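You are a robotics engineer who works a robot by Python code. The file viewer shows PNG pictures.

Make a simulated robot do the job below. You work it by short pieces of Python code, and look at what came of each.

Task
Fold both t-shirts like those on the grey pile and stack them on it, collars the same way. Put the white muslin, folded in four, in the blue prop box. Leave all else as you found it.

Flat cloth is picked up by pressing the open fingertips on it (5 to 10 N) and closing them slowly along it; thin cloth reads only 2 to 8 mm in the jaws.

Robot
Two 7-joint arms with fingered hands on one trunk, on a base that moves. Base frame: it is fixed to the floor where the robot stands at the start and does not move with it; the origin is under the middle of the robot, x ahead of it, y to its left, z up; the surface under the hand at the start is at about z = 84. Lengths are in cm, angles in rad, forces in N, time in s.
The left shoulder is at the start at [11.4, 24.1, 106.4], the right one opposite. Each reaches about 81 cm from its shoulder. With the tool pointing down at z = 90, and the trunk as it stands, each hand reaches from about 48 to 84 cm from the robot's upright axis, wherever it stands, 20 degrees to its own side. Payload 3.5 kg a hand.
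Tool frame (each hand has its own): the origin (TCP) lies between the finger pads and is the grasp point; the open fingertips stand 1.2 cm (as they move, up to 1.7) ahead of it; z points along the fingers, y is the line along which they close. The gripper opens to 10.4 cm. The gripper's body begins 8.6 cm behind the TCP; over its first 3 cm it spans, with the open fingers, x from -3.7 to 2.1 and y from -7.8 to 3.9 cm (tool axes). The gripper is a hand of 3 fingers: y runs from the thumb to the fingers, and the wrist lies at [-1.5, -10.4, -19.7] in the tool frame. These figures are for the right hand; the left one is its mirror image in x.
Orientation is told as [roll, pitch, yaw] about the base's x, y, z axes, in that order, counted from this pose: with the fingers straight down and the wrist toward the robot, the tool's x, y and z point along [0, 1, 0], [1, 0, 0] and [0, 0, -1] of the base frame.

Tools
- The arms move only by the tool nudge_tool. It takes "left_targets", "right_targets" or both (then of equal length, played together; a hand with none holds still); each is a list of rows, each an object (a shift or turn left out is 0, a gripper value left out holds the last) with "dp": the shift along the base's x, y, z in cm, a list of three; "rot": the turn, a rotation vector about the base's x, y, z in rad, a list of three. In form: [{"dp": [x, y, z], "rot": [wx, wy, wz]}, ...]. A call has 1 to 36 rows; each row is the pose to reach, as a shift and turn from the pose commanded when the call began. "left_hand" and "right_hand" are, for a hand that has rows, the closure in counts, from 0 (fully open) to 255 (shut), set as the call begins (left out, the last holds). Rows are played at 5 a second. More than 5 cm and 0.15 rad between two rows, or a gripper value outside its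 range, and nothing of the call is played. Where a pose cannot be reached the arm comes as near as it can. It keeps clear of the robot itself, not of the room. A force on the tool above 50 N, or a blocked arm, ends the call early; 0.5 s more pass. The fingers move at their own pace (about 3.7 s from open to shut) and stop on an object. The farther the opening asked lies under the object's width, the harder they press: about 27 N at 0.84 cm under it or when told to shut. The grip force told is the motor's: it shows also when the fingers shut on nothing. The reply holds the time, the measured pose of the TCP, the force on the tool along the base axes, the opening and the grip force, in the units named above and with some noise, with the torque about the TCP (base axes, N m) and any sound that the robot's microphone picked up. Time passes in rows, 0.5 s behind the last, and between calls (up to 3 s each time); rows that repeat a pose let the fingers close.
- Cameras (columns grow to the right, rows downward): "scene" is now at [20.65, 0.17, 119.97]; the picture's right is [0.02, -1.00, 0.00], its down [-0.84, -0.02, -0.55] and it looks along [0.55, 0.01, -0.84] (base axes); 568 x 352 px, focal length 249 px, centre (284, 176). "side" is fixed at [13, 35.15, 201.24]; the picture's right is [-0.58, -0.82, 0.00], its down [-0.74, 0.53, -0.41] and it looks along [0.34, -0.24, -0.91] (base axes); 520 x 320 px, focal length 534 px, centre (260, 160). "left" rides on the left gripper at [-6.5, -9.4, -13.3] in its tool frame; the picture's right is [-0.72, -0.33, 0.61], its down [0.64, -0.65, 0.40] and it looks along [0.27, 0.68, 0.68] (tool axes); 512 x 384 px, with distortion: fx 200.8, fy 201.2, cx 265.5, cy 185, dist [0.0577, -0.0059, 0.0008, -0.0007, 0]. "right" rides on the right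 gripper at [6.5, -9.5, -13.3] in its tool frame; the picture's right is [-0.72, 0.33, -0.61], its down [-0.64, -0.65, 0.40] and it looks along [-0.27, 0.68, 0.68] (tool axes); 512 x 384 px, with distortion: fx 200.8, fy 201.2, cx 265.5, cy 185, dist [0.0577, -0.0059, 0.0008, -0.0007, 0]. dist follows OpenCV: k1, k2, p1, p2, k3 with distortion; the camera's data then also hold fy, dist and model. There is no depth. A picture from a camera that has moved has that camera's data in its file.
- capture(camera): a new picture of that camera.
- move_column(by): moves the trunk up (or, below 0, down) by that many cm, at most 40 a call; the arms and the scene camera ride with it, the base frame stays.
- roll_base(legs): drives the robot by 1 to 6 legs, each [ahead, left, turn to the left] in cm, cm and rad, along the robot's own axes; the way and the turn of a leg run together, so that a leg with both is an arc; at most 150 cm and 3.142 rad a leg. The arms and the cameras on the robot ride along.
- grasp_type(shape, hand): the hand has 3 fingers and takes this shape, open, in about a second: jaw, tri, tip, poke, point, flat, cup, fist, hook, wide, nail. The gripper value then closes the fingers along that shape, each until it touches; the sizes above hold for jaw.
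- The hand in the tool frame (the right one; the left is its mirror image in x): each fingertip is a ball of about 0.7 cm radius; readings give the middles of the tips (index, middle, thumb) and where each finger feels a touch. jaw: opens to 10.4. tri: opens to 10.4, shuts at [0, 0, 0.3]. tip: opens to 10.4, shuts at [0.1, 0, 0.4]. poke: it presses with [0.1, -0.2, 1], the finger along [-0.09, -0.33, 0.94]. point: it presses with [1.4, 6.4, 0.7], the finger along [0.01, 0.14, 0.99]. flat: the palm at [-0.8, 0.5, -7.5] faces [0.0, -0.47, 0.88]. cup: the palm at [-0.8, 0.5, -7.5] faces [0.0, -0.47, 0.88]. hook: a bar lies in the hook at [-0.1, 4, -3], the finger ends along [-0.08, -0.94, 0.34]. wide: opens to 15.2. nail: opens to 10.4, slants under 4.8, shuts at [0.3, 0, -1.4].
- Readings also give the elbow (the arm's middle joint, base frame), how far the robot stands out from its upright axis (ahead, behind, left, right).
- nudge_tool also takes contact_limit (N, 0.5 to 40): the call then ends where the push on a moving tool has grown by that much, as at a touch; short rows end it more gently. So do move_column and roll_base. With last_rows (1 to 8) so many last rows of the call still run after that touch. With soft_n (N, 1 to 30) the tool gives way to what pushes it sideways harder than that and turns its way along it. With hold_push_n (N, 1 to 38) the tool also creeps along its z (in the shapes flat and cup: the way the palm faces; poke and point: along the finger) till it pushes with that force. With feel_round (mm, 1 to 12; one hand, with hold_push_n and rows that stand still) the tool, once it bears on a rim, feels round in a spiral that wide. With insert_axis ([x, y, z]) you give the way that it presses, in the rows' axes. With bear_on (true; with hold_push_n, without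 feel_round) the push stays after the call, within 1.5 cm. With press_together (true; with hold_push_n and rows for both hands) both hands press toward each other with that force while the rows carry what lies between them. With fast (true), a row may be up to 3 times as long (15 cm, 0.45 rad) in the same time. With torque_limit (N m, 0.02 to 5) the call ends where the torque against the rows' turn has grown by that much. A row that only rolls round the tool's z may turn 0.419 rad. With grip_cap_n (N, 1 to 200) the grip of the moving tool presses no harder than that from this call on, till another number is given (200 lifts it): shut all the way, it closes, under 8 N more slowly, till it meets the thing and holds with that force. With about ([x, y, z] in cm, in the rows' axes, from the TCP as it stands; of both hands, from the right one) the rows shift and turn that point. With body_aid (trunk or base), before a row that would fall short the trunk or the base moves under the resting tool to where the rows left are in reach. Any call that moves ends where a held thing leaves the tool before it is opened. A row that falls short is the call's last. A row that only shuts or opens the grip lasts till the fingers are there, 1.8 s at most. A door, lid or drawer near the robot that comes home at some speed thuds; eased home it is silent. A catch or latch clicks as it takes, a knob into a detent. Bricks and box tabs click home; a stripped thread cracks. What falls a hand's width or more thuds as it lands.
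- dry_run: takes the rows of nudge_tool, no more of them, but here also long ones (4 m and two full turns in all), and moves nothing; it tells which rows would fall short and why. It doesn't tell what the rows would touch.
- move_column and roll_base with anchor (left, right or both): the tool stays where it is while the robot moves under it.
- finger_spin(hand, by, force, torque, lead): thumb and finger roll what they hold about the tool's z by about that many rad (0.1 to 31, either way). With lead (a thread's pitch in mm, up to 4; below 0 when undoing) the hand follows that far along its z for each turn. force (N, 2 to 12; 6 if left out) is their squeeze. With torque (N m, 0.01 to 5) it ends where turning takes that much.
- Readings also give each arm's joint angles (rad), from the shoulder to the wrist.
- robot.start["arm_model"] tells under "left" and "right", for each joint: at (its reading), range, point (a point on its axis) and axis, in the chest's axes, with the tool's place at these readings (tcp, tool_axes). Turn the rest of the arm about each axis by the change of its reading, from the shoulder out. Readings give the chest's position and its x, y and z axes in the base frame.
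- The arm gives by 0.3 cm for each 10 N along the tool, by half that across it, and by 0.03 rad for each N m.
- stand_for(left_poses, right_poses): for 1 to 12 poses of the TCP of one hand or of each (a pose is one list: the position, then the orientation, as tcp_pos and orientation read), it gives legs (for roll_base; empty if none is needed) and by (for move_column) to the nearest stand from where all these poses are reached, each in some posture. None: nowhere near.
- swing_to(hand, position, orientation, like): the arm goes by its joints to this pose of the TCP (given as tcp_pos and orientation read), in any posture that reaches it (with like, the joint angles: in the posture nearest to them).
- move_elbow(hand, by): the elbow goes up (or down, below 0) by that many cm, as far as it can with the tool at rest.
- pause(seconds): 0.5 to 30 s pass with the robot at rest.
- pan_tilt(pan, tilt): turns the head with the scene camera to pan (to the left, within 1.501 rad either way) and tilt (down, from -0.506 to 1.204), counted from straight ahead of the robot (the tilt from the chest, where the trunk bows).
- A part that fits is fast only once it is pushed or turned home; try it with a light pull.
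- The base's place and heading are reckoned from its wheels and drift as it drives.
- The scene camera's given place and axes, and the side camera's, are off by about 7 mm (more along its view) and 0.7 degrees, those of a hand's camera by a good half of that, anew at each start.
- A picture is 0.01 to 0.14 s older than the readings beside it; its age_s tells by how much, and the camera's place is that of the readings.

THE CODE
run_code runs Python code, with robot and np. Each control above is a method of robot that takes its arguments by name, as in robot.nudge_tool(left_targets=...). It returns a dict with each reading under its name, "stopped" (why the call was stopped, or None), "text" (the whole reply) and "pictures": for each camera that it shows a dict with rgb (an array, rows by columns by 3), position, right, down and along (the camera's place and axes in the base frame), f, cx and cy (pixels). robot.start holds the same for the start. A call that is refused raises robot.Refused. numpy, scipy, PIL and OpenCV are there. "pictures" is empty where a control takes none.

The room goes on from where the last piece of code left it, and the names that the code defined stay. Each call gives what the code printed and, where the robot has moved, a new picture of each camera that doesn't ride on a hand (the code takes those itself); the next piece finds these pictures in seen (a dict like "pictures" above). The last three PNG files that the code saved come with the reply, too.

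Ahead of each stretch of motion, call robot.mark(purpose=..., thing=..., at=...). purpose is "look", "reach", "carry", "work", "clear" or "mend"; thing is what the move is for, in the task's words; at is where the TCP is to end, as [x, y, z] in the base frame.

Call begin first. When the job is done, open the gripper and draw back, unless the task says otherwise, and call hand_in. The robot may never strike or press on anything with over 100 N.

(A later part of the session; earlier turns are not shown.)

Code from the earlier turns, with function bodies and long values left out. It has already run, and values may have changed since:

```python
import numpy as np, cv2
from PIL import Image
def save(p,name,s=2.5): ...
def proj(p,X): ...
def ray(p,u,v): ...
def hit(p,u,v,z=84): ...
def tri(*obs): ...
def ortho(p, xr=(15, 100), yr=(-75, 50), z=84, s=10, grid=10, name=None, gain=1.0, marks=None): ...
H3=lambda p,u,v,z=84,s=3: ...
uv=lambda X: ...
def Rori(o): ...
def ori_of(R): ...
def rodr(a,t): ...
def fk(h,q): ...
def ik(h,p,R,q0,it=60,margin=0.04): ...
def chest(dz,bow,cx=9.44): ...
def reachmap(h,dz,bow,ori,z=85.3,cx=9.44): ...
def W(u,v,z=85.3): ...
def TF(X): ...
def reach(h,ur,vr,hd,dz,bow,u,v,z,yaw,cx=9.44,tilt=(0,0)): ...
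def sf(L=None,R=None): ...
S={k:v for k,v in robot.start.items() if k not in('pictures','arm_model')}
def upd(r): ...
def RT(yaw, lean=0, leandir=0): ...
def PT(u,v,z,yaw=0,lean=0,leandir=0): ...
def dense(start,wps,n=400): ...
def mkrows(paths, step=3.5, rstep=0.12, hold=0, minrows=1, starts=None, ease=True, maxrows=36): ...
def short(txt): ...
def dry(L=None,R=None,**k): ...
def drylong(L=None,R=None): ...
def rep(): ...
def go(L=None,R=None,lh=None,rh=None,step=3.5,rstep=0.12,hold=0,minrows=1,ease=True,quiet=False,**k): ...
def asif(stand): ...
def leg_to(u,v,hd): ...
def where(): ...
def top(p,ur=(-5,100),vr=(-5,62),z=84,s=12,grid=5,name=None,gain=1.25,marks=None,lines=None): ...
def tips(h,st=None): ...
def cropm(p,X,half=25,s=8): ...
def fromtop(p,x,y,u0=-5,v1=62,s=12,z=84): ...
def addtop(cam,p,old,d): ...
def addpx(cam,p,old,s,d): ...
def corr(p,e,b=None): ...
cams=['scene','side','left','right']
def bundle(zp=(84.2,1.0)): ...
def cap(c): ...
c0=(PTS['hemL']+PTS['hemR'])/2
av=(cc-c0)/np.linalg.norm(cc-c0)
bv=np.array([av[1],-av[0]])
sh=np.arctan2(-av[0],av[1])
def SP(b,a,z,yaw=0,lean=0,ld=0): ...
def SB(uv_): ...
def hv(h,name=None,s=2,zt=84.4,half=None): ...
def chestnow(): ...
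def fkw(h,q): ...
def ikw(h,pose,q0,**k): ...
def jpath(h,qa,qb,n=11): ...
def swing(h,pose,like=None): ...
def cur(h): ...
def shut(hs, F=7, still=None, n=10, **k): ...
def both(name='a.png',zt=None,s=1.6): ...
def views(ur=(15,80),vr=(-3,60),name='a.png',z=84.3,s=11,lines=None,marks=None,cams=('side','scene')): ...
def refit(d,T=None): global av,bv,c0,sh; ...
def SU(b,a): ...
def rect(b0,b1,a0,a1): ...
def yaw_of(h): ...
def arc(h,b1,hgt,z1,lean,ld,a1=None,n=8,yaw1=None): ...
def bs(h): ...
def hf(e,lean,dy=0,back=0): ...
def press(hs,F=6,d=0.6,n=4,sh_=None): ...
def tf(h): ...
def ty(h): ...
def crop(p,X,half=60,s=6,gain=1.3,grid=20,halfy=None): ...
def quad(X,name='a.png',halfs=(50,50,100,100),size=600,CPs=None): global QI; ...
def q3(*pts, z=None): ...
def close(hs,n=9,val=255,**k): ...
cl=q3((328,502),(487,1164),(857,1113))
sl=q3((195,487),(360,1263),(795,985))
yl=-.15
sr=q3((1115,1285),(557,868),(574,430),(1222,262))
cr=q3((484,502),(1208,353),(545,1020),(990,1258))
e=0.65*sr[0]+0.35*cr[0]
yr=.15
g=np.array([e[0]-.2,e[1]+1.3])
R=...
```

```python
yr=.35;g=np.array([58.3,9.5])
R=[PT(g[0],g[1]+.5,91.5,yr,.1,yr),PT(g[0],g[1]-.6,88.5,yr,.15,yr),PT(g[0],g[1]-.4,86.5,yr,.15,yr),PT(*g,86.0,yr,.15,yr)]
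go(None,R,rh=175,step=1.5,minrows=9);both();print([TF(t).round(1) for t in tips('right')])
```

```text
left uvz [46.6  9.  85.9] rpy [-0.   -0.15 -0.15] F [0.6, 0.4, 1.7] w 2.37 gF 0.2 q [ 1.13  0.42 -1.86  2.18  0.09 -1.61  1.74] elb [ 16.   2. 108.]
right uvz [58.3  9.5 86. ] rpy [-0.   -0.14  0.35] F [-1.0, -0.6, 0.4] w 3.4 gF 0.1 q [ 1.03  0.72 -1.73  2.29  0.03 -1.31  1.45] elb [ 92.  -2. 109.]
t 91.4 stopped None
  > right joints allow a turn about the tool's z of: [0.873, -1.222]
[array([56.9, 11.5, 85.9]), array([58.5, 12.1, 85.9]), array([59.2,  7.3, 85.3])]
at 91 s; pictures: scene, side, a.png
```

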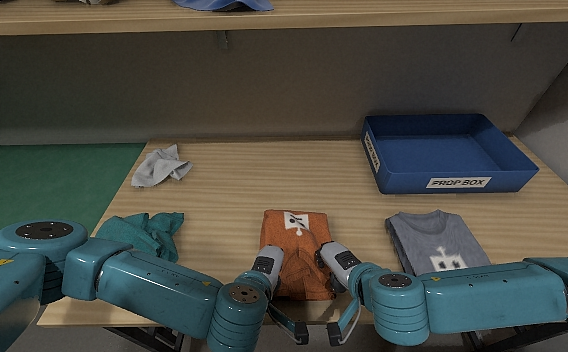

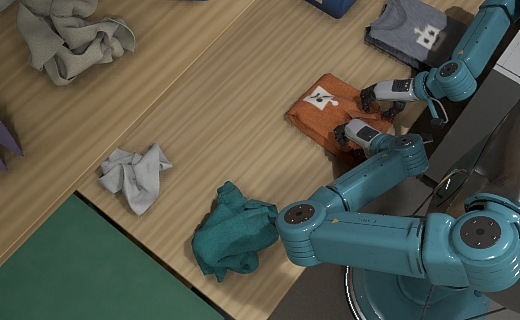

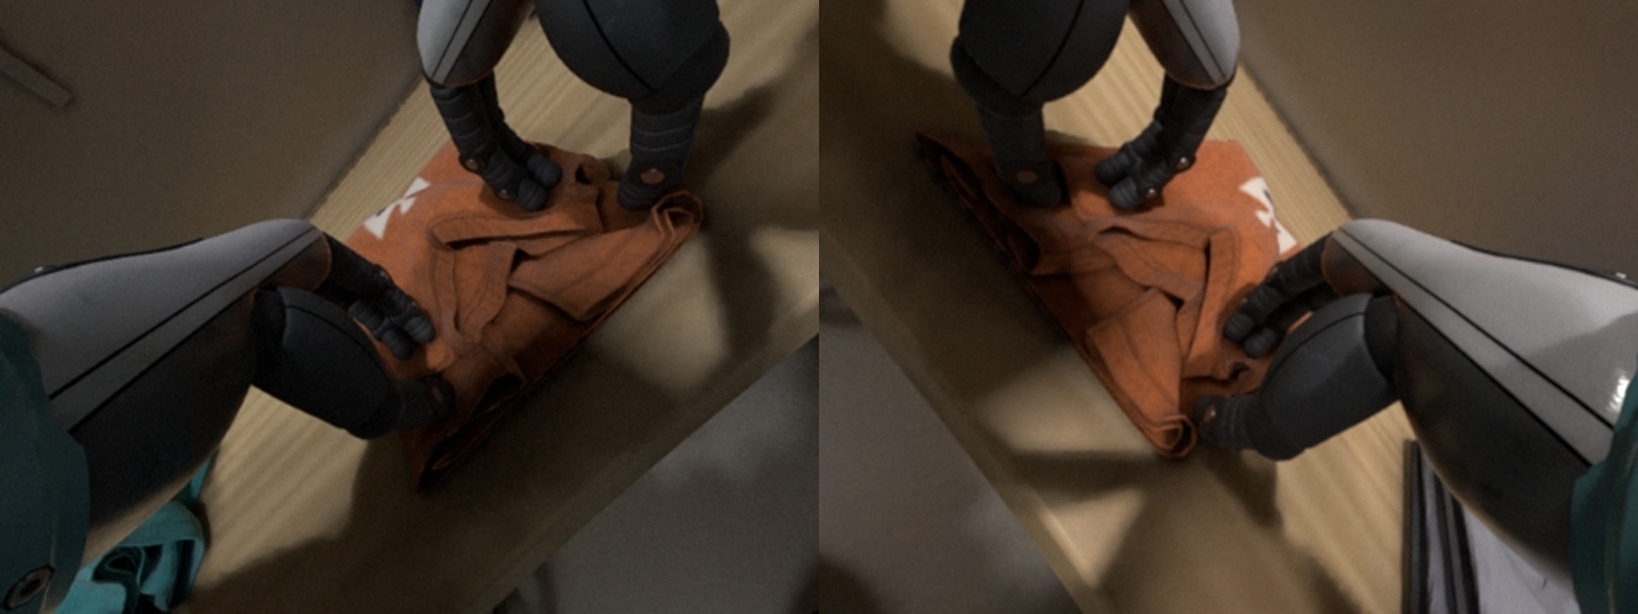

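```python
def close_still(still,n=8,dz=0):
    a={}
    for h,sg in still.items():
        w=S[h+'_gripper_width'];y=cur(h)[1][:,1]*np.array([1,1,0]);D=max(w-0.2,0)/2
        a[h+'_targets']=[{'dp':[float(x) for x in y*sg*min(D,0.28*(i+1))+np.array([0,0,dz*min(1,0.28*(i+1)/D)])],'rot':[0,0,0]} for i in range(n)];a[h+'_hand']=255
    upd(robot.nudge_tool(**a));rep()
close_still({'left':-1,'right':-1})
pl,pr=tf('left'),tf('right')
go([PT(pl[0],pl[1]+.3,87.5,yl,.12,yl),PT(pl[0]-.2,pl[1]+2,90.5,yl-.05,.05,yl)],[PT(pr[0],pr[1]+.3,87.5,yr,.12,yr),PT(pr[0]-.2,pr[1]+2,90.5,yr,.05,yr)],step=1.5)
both()
```

```text
left uvz [46.5  8.  86. ] rpy [-0.   -0.15 -0.15] F [1.5, -1.0, 2.5] w 0.0 gF 27.0 q [ 1.11  0.42 -1.87  2.21  0.06 -1.64  1.75] elb [ 16.   2. 108.]
right uvz [58.8  8.  86. ] rpy [-0.   -0.14  0.35] F [-0.3, 0.6, 0.8] w 0.0 gF 26.8 q [ 1.02  0.74 -1.76  2.33 -0.01 -1.34  1.47] elb [ 92.  -3. 109.]
t 93.5 stopped None
  > left_mean force: [1.46, 0.23, 2.47]
  > right_mean force: [-0.45, 0.62, 0.98]
  > left joints allow a turn about the tool's z of: [1.745, -0.524]
  > right joints allow a turn about the tool's z of: [1.222, -1.222]
left uvz [46.3 10.  90.4] rpy [ 0.   -0.05 -0.2 ] F [0.3, -1.1, -1.0] w 0.0 gF 27.1 q [ 1.24  0.46 -1.73  2.25  0.35 -1.59  1.62] elb [ 15.   4. 112.]
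right uvz [58.7 10.  90.5] rpy [ 0.   -0.05  0.35] F [-0.4, -0.7, -1.3] w 0.0 gF 27.0 q [ 1.18  0.73 -1.66  2.36  0.33 -1.38  1.39] elb [ 92.  -0. 112.]
t 95.2 stopped None
  > left joints allow a turn about the tool's z of: [1.222, -1.396]
  > right joints allow a turn about the tool's z of: [0.698, -1.047]
at 96 s; pictures: scene, side, a.png
```

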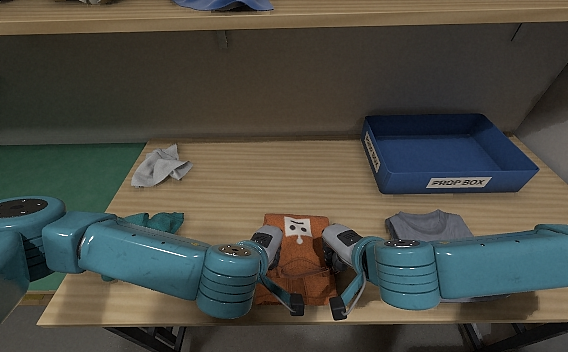

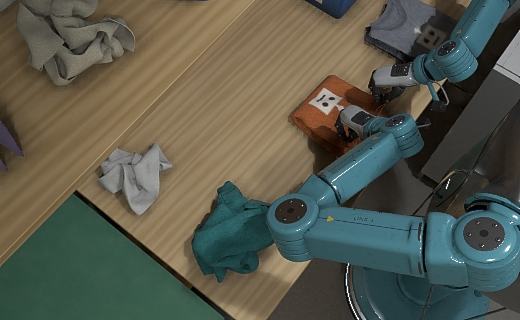

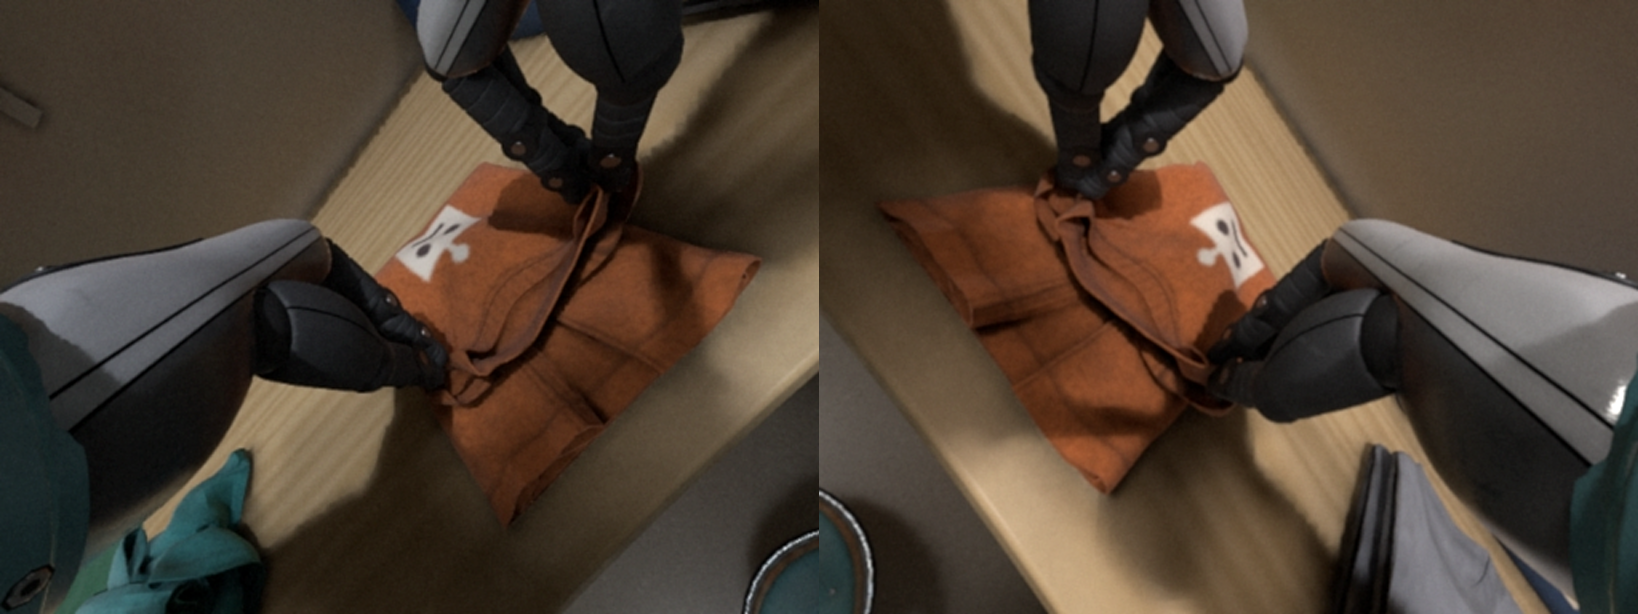

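```python
CP={c:cap(c) for c in cams}
Image.fromarray(np.vstack([np.hstack([top(CP[c],ur=(35,68),vr=(-2,31),z=z,s=14) for c in ('side','scene','left','right')]) for z in (84.6,86)])).save('a.png')
```

```text
at 98 s; pictures: a.png
```

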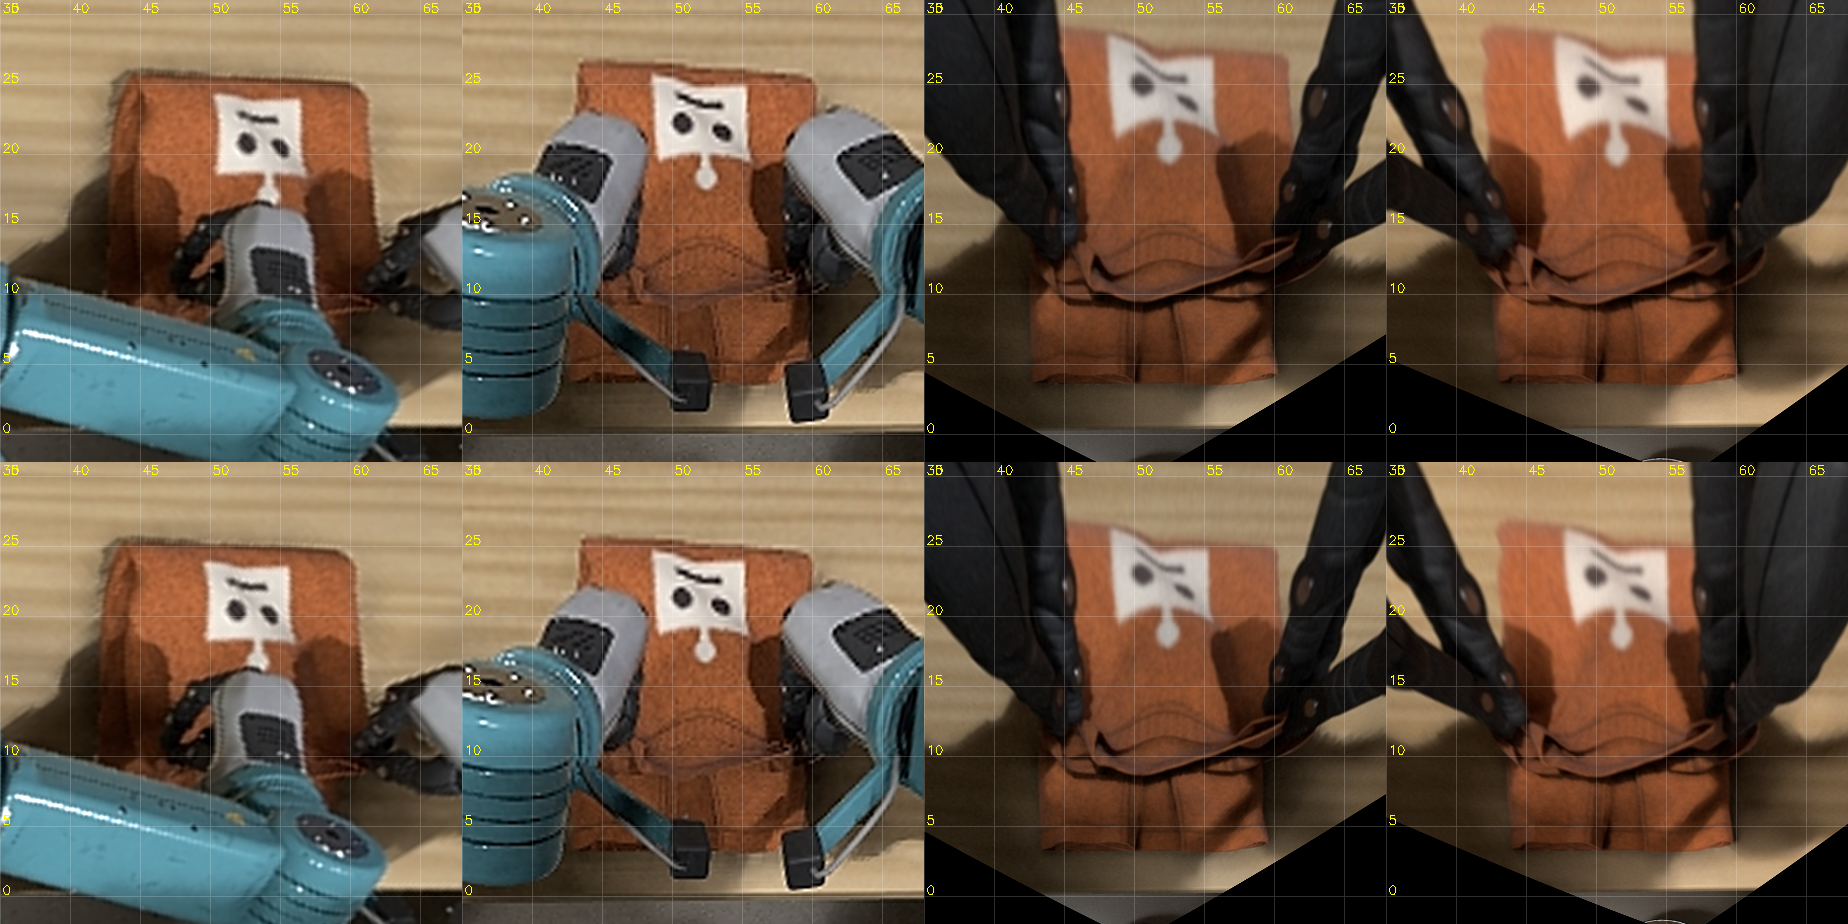

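```python
yl,yr=-.2,.35
robot.mark(purpose='work',thing='fold orange t-shirt in half',at=[float(a) for a in W(52,7.3,86.8)])
L1=[PT(46.0,8.6,89,yl,.15,0),PT(45.8,7.2,86.9,yl,.25,0)];R1=[PT(58.4,8.6,89,yr,.15,0),PT(58.3,7.2,86.9,yr,.25,0)]
L2=[PT(45.8,6.1,86.8,yl,.15,0),PT(45.7,3.2,86.7,yl,0,0)];R2=[PT(58.3,6.1,86.8,yr,.15,0),PT(58.4,3.2,86.7,yr,0,0)]
L3=[PT(44.5,3.5,90,yl-.05),PT(37,12,96,-.6)];R3=[PT(59.5,3.5,90,yr+.05),PT(65,13,96,.8)]
r=drylong(L1+L2+L3,R1+R2+R3)
if 'every row' in r['text']:
    go(L1,R1,step=1.5,quiet=True)
    robot.mark(purpose='clear',thing='orange t-shirt',at=[float(a) for a in W(65,13,96)])
    go(L2,R2,lh=200,rh=200,minrows=8,ease=False,quiet=True)
    go(L3,R3)
    CP={c:cap(c) for c in cams};quad(W(51,13,85.5),halfs=(55,60,110,110),size=700)
```

```text
left hand would fall short: row 4, 5 (row 4: the arm would meet the robot's body; short by 1.8 cm and 0.087 rad; another posture of the arm reaches the last pose; with body_aid the robot looks for a place from which the rows are in reach)
right hand would fall short: row 5 (row 5: joint 4 at its end (1 is at the shoulder); short by 0.5 cm and 0.0 rad; another posture of the arm reaches the last pose; with body_aid the robot looks for a place from which the rows are in reach)
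at 98 s; pictures: scene, side
```

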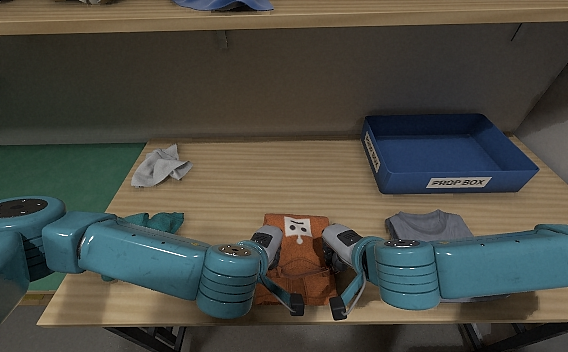

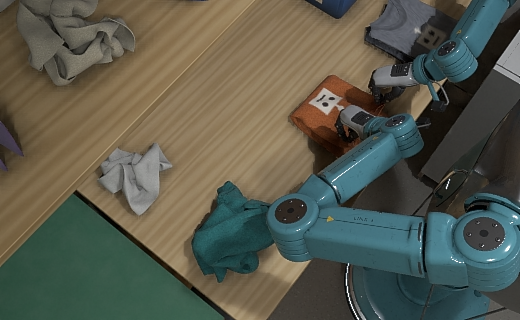

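```python
L1=[PT(46.0,8.6,89,-.25,.15,0),PT(45.8,7.2,86.9,-.3,.2,0)];R1=[PT(58.4,8.6,89,yr,.15,0),PT(58.3,7.2,86.9,.4,.2,0)]
L2=[PT(45.5,6.2,86.8,-.38,.1,0),PT(44.5,4.2,86.7,-.5,0,0)];R2=[PT(58.6,6.2,86.8,.45,.1,0),PT(59.5,4.2,86.7,.5,0,0)]
L3=[PT(43.7,5,89.5,-.55),PT(37,13,96,-.6)];R3=[PT(60.3,5,89.5,.55),PT(65,14,96,.8)]
r=drylong(L1+L2+L3,R1+R2+R3)
if 'every row' in r['text']:
    go(L1,R1,step=1.5,quiet=True)
    robot.mark(purpose='clear',thing='orange t-shirt',at=[float(a) for a in W(65,13,96)])
    go(L2,R2,lh=200,rh=200,minrows=7,ease=False,quiet=True)
    go(L3,R3)
    CP={c:cap(c) for c in cams};quad(W(51,13,85.5),halfs=(55,60,110,110),size=700)
```

```text
every row is in reach
left uvz [37. 13. 96.] rpy [-0.   -0.01 -0.6 ] F [-0.3, -0.2, -0.1] w 1.99 gF 0.1 q [ 1.62  0.92 -1.84  2.32  0.77 -0.97  1.05] elb [  3.  -2. 122.]
right uvz [65.  14.1 96. ] rpy [-0.01  0.    0.8 ] F [-0.6, 0.5, -0.5] w 2.31 gF 0.1 q [ 1.56  1.03 -1.74  2.24  1.   -0.83  0.6 ] elb [ 98.  -4. 121.]
t 103.7 stopped None
  > left joints allow a turn about the tool's z of: [3.84, -1.92]
  > right joints allow a turn about the tool's z of: [2.269, -3.491]
at 104 s; pictures: scene, side, a.png
```

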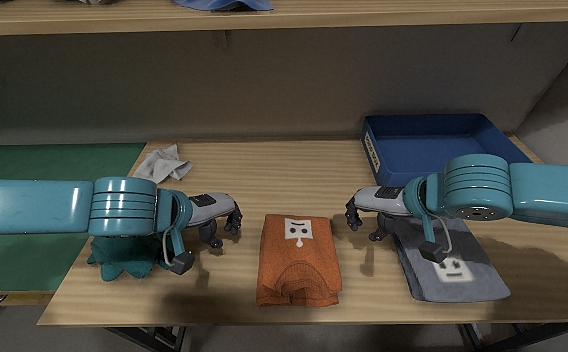

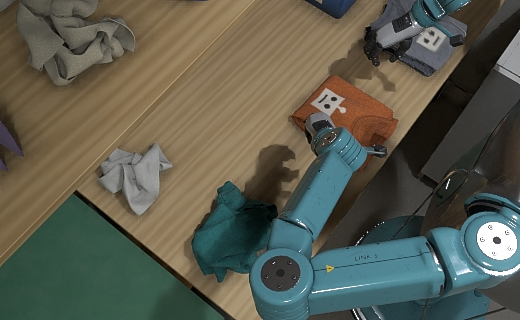

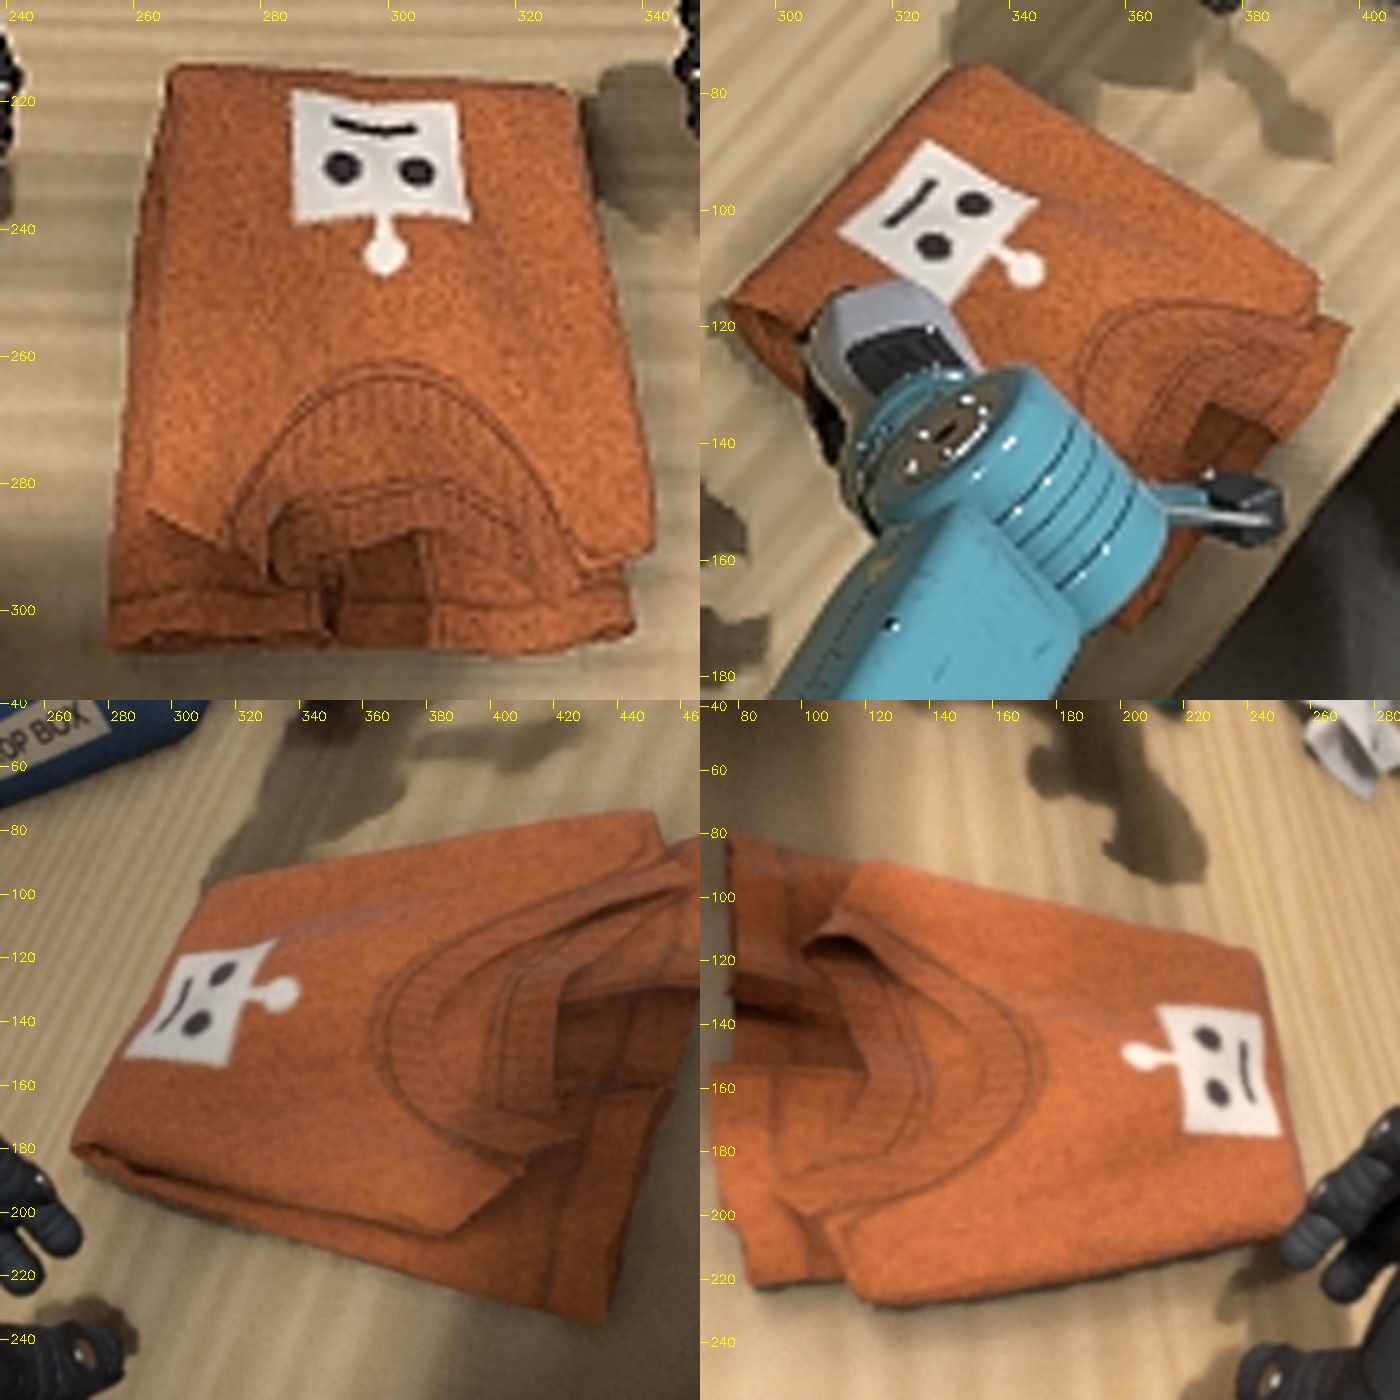

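```python
print('antenna',q3((384,255),(1026,269),(280,995),(1140,1056)))
print('shL',q3((148,512),(452,1237),(870,858)),'shR',q3((654,547),(1318,275),(652,812),(870,1305)))
print('hemL',q3((110,648),(604,1325),(726,830)),'hemR',q3((636,628),(1352,328),(752,1286)))
print('foldL',q3((170,66),(72,1150),(1255,950)),'foldR',q3((570,90),(968,63),(215,885),(1305,1225)))
views(ur=(35,70),vr=(-3,32),s=16,z=85.6,name='b.png')
def spinpath(ca,cb,y0,y1,z,n=10):
    return [PT(*(np.array(ca)+(np.array(cb)-np.array(ca))*min(1,1.3*t)),z,y0+(y1-y0)*t) for t in np.arange(0,n+1)/n]
for y0 in (1.57,2.1,2.4,3.1):
    print(y0);sp=spinpath((51.5,14.5),(54,21),y0,y0-2.9,86)
    drylong(None,[PT(58,15,94,(y0+.8)/2),PT(51.5,14.5,90,y0)]+sp)
```

```text
antenna (array([52.2, 15.7, 87.8]), array([0.05, 0.07, 0.04, 0.04]))
shL (array([44. ,  7.2, 86.1]), array([0.09, 0.06, 0.05])) shR (array([60.9,  6.3, 85.5]), array([0.16, 0.09, 0.23, 0.19]))
hemL (array([42.9,  3.5, 84.4]), array([0.09, 0.11, 0.03])) hemR (array([59.9,  3.9, 85.2]), array([0.07, 0.08, 0.06]))
foldL (array([43.7, 24.5, 87. ]), array([0.18, 0.21, 0.11])) foldR (array([59.9, 23.5, 86.5]), array([0.19, 0.31, 0.39, 0.23]))
1.57
every row is in reach
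2.1
every row is in reach
2.4
every row is in reach
3.1
every row is in reach
at 104 s; pictures: scene, side, b.png
```

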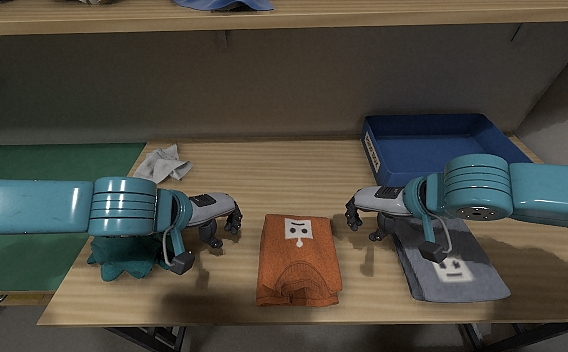

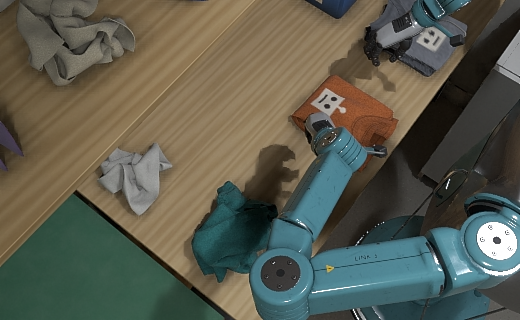

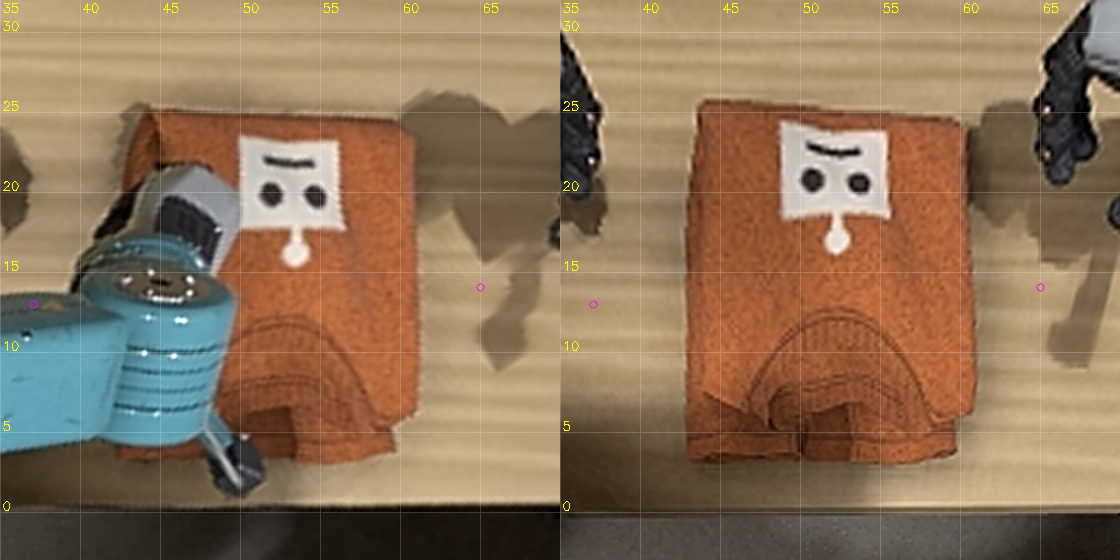

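```python
robot.mark(purpose='reach',thing='folded orange t-shirt',at=[float(a) for a in W(51.7,14.3,86.1)])
y0=2.05
go([PT(35,17,97,-.55),PT(32,21,97,-.5),PT(31.5,22,97,-.5)],[PT(57,14.5,94,1.5),PT(51.9,14.3,90,y0),PT(51.7,14.3,87.0,y0)],rh=0,minrows=17,quiet=True)
press(['right'],F=4,d=0.4,n=4);rep()
robot.mark(purpose='work',thing='turn folded orange t-shirt, collar to the wall',at=[float(a) for a in W(53,21,86.1)])
z=tf('right')[2]
go(None,[PT(52,16.5,z,y0-.4),PT(52.3,18.5,z,y0-.9)],hold_push_n=4,step=1.5,rstep=.11)
views(ur=(33,73),vr=(-3,37),s=15,z=85.6);hv('right','b.png',zt=None,s=1.6)
```

```text
left uvz [31.5 22.  97. ] rpy [-0.    0.   -0.51] F [0.5, -1.2, 0.1] w 1.99 gF 0.0 q [ 1.67  0.95 -1.81  2.    1.03 -0.83  0.76] elb [  3.  -2. 123.]
right uvz [51.7 14.3 86.2] rpy [ 0.   -0.    2.05] F [-0.3, 0.2, 1.9] w 9.7 gF 0.1 q [ 1.35  0.38 -1.69  1.41  1.93 -0.99 -1.23] elb [ 83.   6. 114.]
t 109.3 stopped None
  > left_mean force: [0.4, -1.14, -0.13]
  > right_mean force: [-0.29, 0.2, 1.29]
  > right joints allow a turn about the tool's z of: [0.524, -2.094]
left uvz [31.5 22.  97. ] rpy [-0.    0.   -0.51] F [0.4, -1.2, -0.1] w 1.99 gF 0.2 q [ 1.67  0.95 -1.81  2.    1.03 -0.83  0.76] elb [  3.  -2. 123.]
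right uvz [52.3 18.5 85.8] rpy [-0.   -0.    1.16] F [-1.7, -0.4, 2.8] w 9.16 gF 0.0 q [ 1.39  0.51 -1.8   1.68  1.17 -0.6   0.16] elb [ 86.   5. 115.]
t 112.1 stopped None
  > right joints allow a turn about the tool's z of: [3.316, -1.92]
at 114 s; pictures: scene, side, a.png, b.png
```

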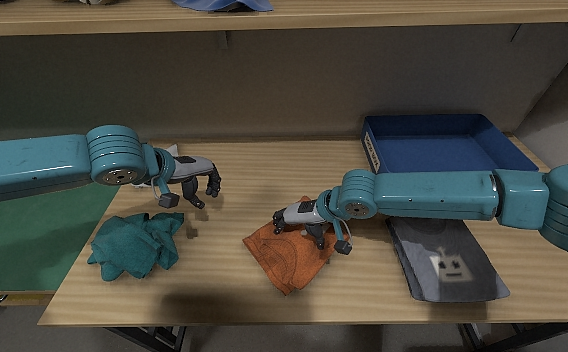

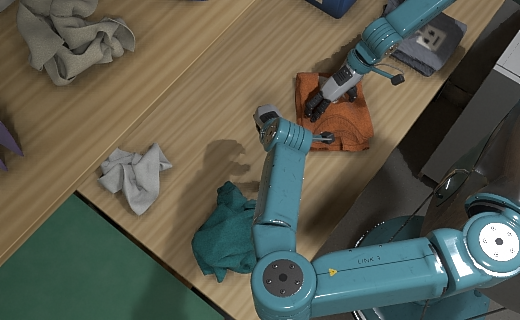

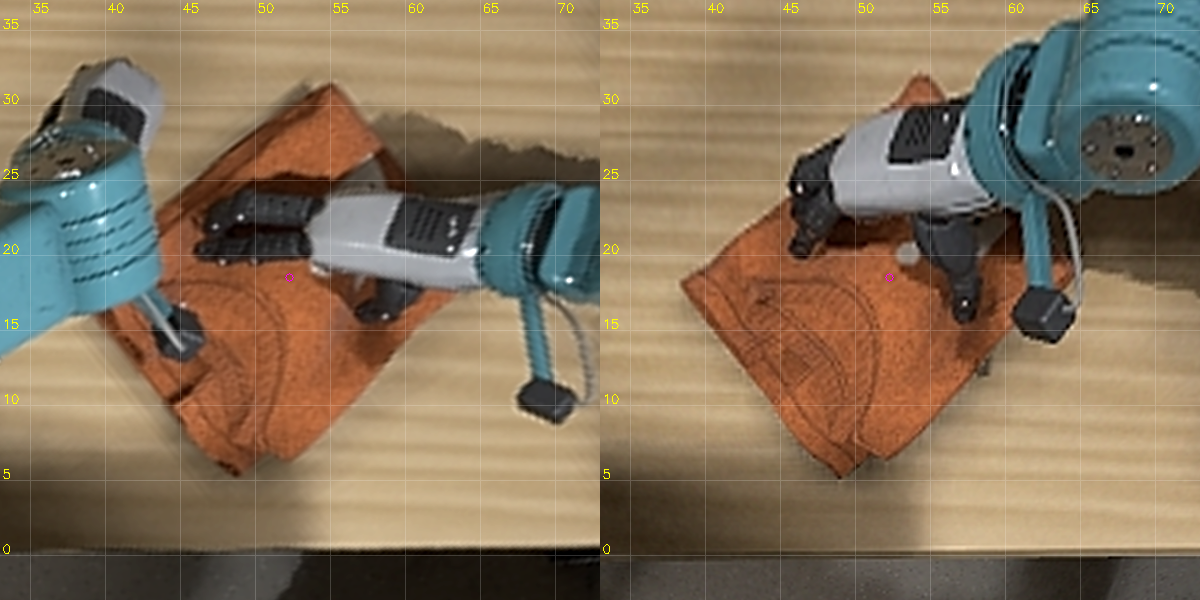

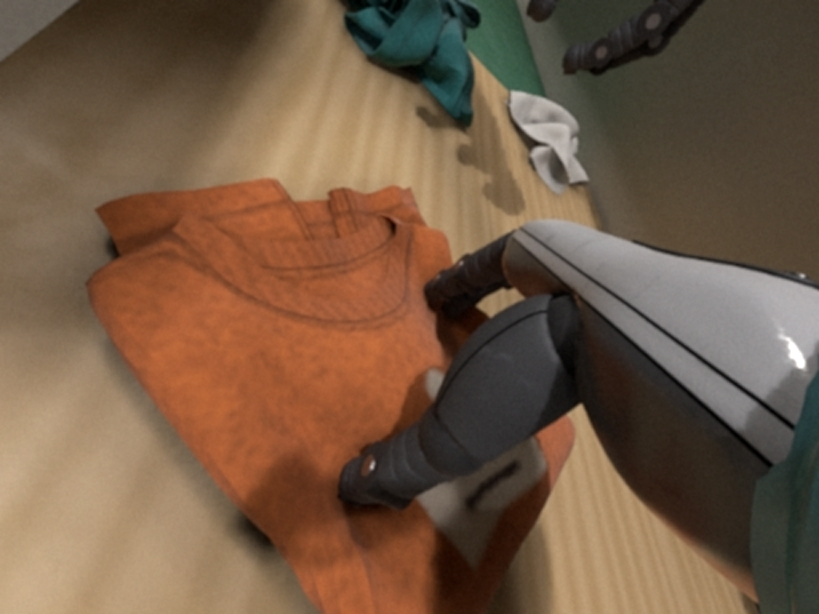

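```python
z=tf('right')[2]
go(None,[PT(52.5,19.5,z,y0-1.6),PT(52.7,20,z,y0-2.3),PT(53,20,z,y0-2.93)],rh=0,hold_push_n=3.5,step=1.5,rstep=.125)
robot.mark(purpose='reach',thing='folded orange t-shirt, shoulders',at=[float(a) for a in W(57,29,86)])
go(None,[PT(53,20,89.5,y0-2.93),PT(56,22,94,-.2),PT(60,26,95,.55)],quiet=True)
CP={c:cap(c) for c in cams}
views(ur=(33,73),vr=(0,40),s=15,z=85.6);both('b.png')
```

```text
left uvz [31.5 22.  97. ] rpy [-0.    0.   -0.51] F [0.3, -0.8, 0.1] w 1.99 gF 0.1 q [ 1.67  0.95 -1.81  2.    1.03 -0.83  0.76] elb [  3.  -2. 123.]
right uvz [53.  20.1 85.8] rpy [ 0.01 -0.   -0.88] F [0.3, 0.6, 3.4] w 8.93 gF 0.1 q [ 0.96  0.03 -1.29  1.43  0.24 -1.99  2.  ] elb [ 72.   2. 105.]
t 120.5 stopped None
  > right joints allow a turn about the tool's z of: [1.222, -3.665]
at 125 s; pictures: scene, side, a.png, b.png
```

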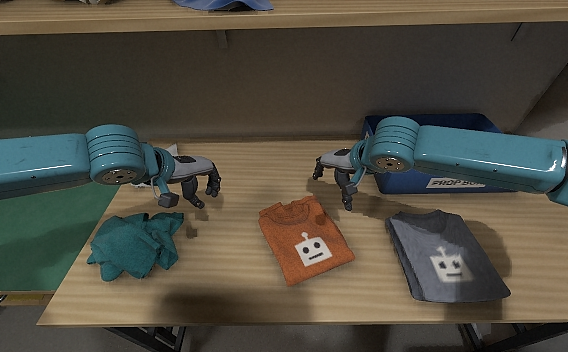

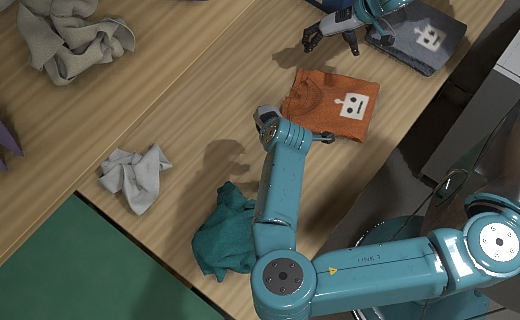

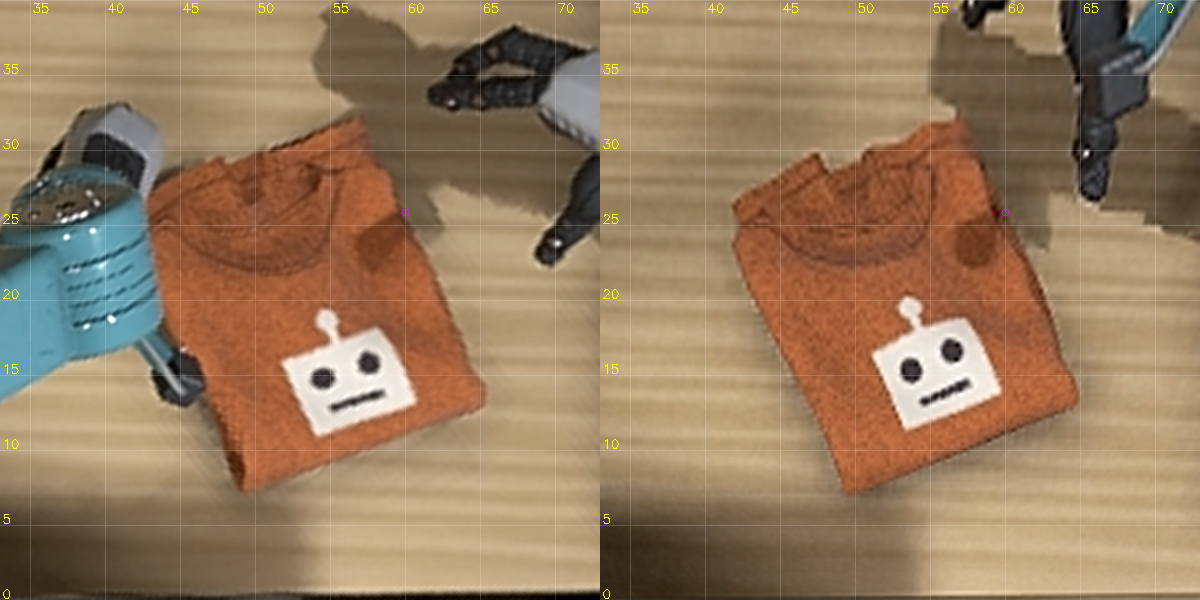

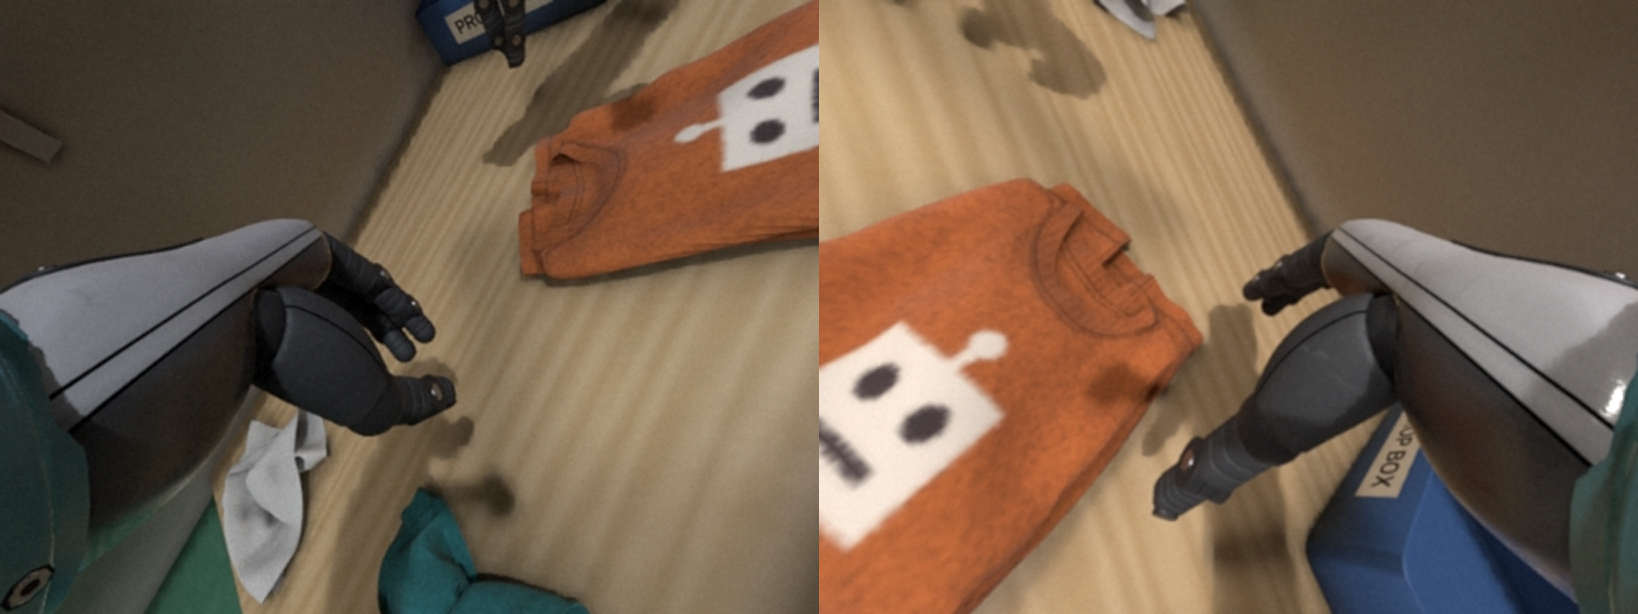

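```python
def frame(c,s):
    global c0,av,bv,sh
    c0=np.array(c,float);sh=s;bv=np.array([np.cos(sh),np.sin(sh)]);av=np.array([-np.sin(sh),np.cos(sh)])
frame((49.5,29.3),0.35)
L=[SP(-9,-4,93,-.5),SP(-6.4,-3.9,88.3,-.25,-.05,-.25)];R=[SP(7,-4.5,92,.25),SP(6.3,-4.0,88.3,.25,-.05,.25)]
r=dry(L,R,minrows=10)
if 'every row' in r['text']:
    go(L,R,lh=137,rh=137,minrows=10);both(zt=85)
```

```text
10 rows: every row is in reach
left uvz [44.8 23.4 88.3] rpy [0.   0.05 0.1 ] F [-0.5, -0.3, 0.9] w 4.64 gF 0.1 q [ 1.43  0.34 -1.78  1.68  0.69 -1.32  1.66] elb [ 18.   6. 116.]
right uvz [56.7 27.8 88.2] rpy [-0.    0.05  0.6 ] F [0.4, -0.5, 0.4] w 4.77 gF 0.0 q [ 1.39  0.48 -1.67  1.5   0.98 -0.82  0.63] elb [ 85.   5. 116.]
t 127.0 stopped None
  > left joints allow a turn about the tool's z of: [1.047, -1.745]
  > right joints allow a turn about the tool's z of: [2.094, -1.222]
at 127 s; pictures: scene, side, a.png
```

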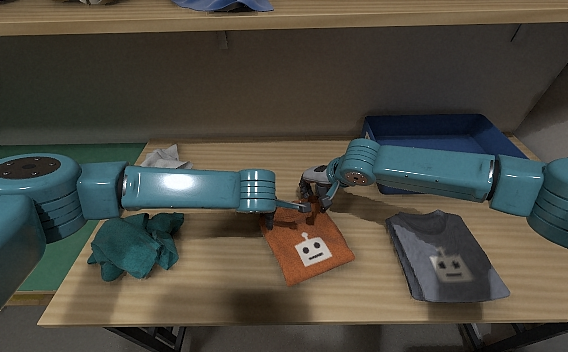

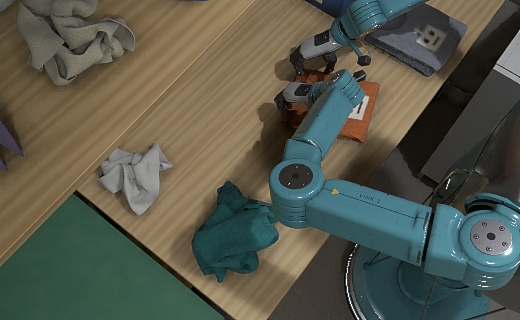

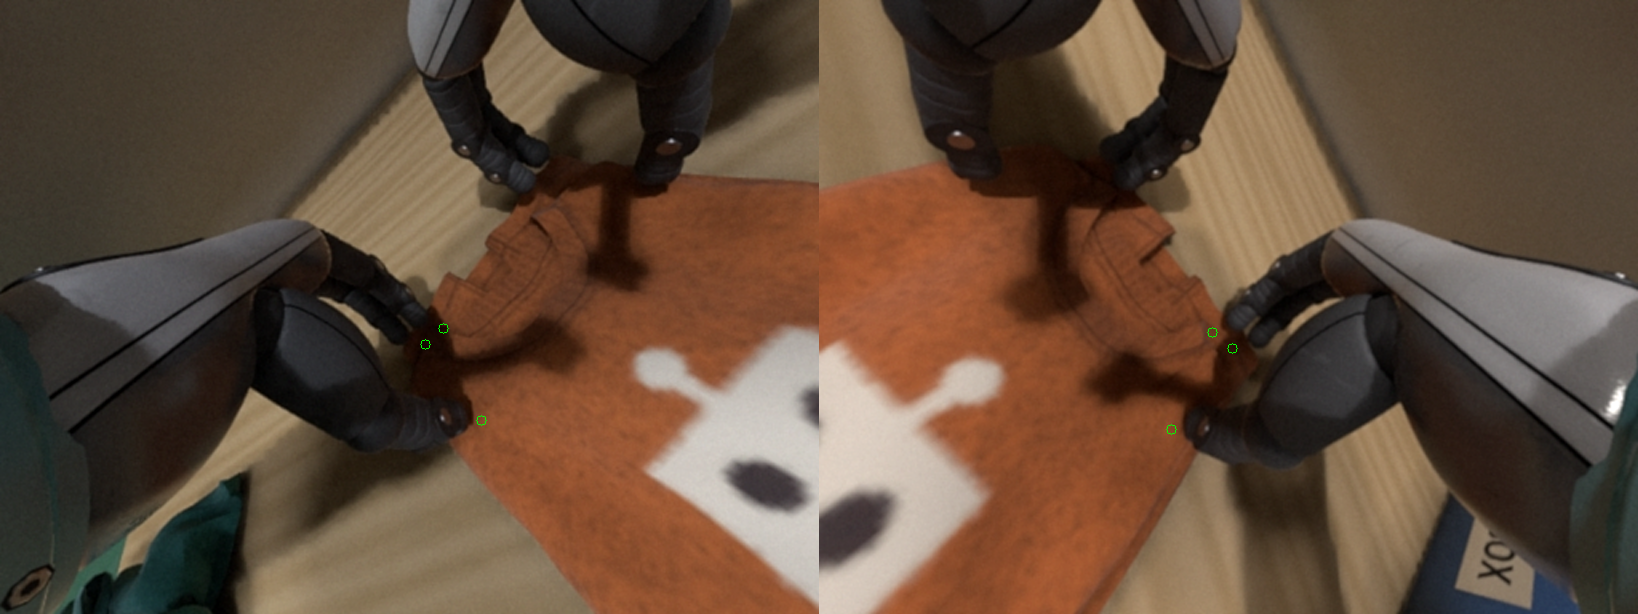

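```python
press(['left','right'],F=7,d=1.9,n=5);print(S['left_force'],S['right_force'],tf('left'),tf('right'))
shut(['left','right'],F=7,still={'left':-1,'right':-1},n=11)
bl,br=bs('left'),bs('right');print(bl,br)
robot.mark(purpose='carry',thing='folded orange t-shirt',at=[float(a) for a in W(84,19,89)])
go([SP(bl[0],bl[1]-.3,88,-.25),SP(bl[0],bl[1]-1.5,92,-.25)],[SP(br[0],br[1]-.3,88,.25),SP(br[0],br[1]-1.5,92,.25)],step=1.8)
both()
```

```text
[-0.2, -0.2, 5.2] [-0.8, -0.7, 5.6] [44.84309576 23.44645949 85.476     ] [56.77768032 27.73937125 85.448     ]
left uvz [45.1 21.2 85.5] rpy [-0.    0.04  0.1 ] F [1.7, -0.2, 5.9] w 0.25 gF 27.2 q [ 1.36  0.34 -1.8   1.72  0.6  -1.34  1.72] elb [ 18.   6. 114.]
right uvz [57.9 26.  85.5] rpy [-0.    0.05  0.6 ] F [0.2, 1.7, 6.8] w 0.0 gF 26.9 q [ 1.33  0.53 -1.67  1.55  0.89 -0.79  0.68] elb [ 87.   4. 114.]
t 131.9 stopped None
  > left_mean force: [1.92, -0.31, 6.78]
  > right_mean force: [1.11, 2.22, 7.16]
  > left joints allow a turn about the tool's z of: [1.047, -1.745]
  > right joints allow a turn about the tool's z of: [2.269, -1.396]
[-6.89410256 -6.08252016] [ 6.75791979 -6.02348139]
left uvz [45.6 19.7 92. ] rpy [0.01 0.01 0.1 ] F [0.5, -0.7, -0.8] w 0.21 gF 26.4 q [ 1.47  0.36 -1.74  1.89  0.67 -1.5   1.74] elb [ 18.   7. 117.]
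right uvz [58.6 24.4 91.9] rpy [0.  0.  0.6] F [-0.3, 0.4, -1.3] w 0.0 gF 26.8 q [ 1.4   0.64 -1.61  1.78  0.89 -0.9   0.74] elb [ 90.   3. 117.]
t 133.8 stopped None
  > left joints allow a turn about the tool's z of: [1.222, -1.745]
  > right joints allow a turn about the tool's z of: [2.793, -1.92]
at 134 s; pictures: scene, side, a.png
```

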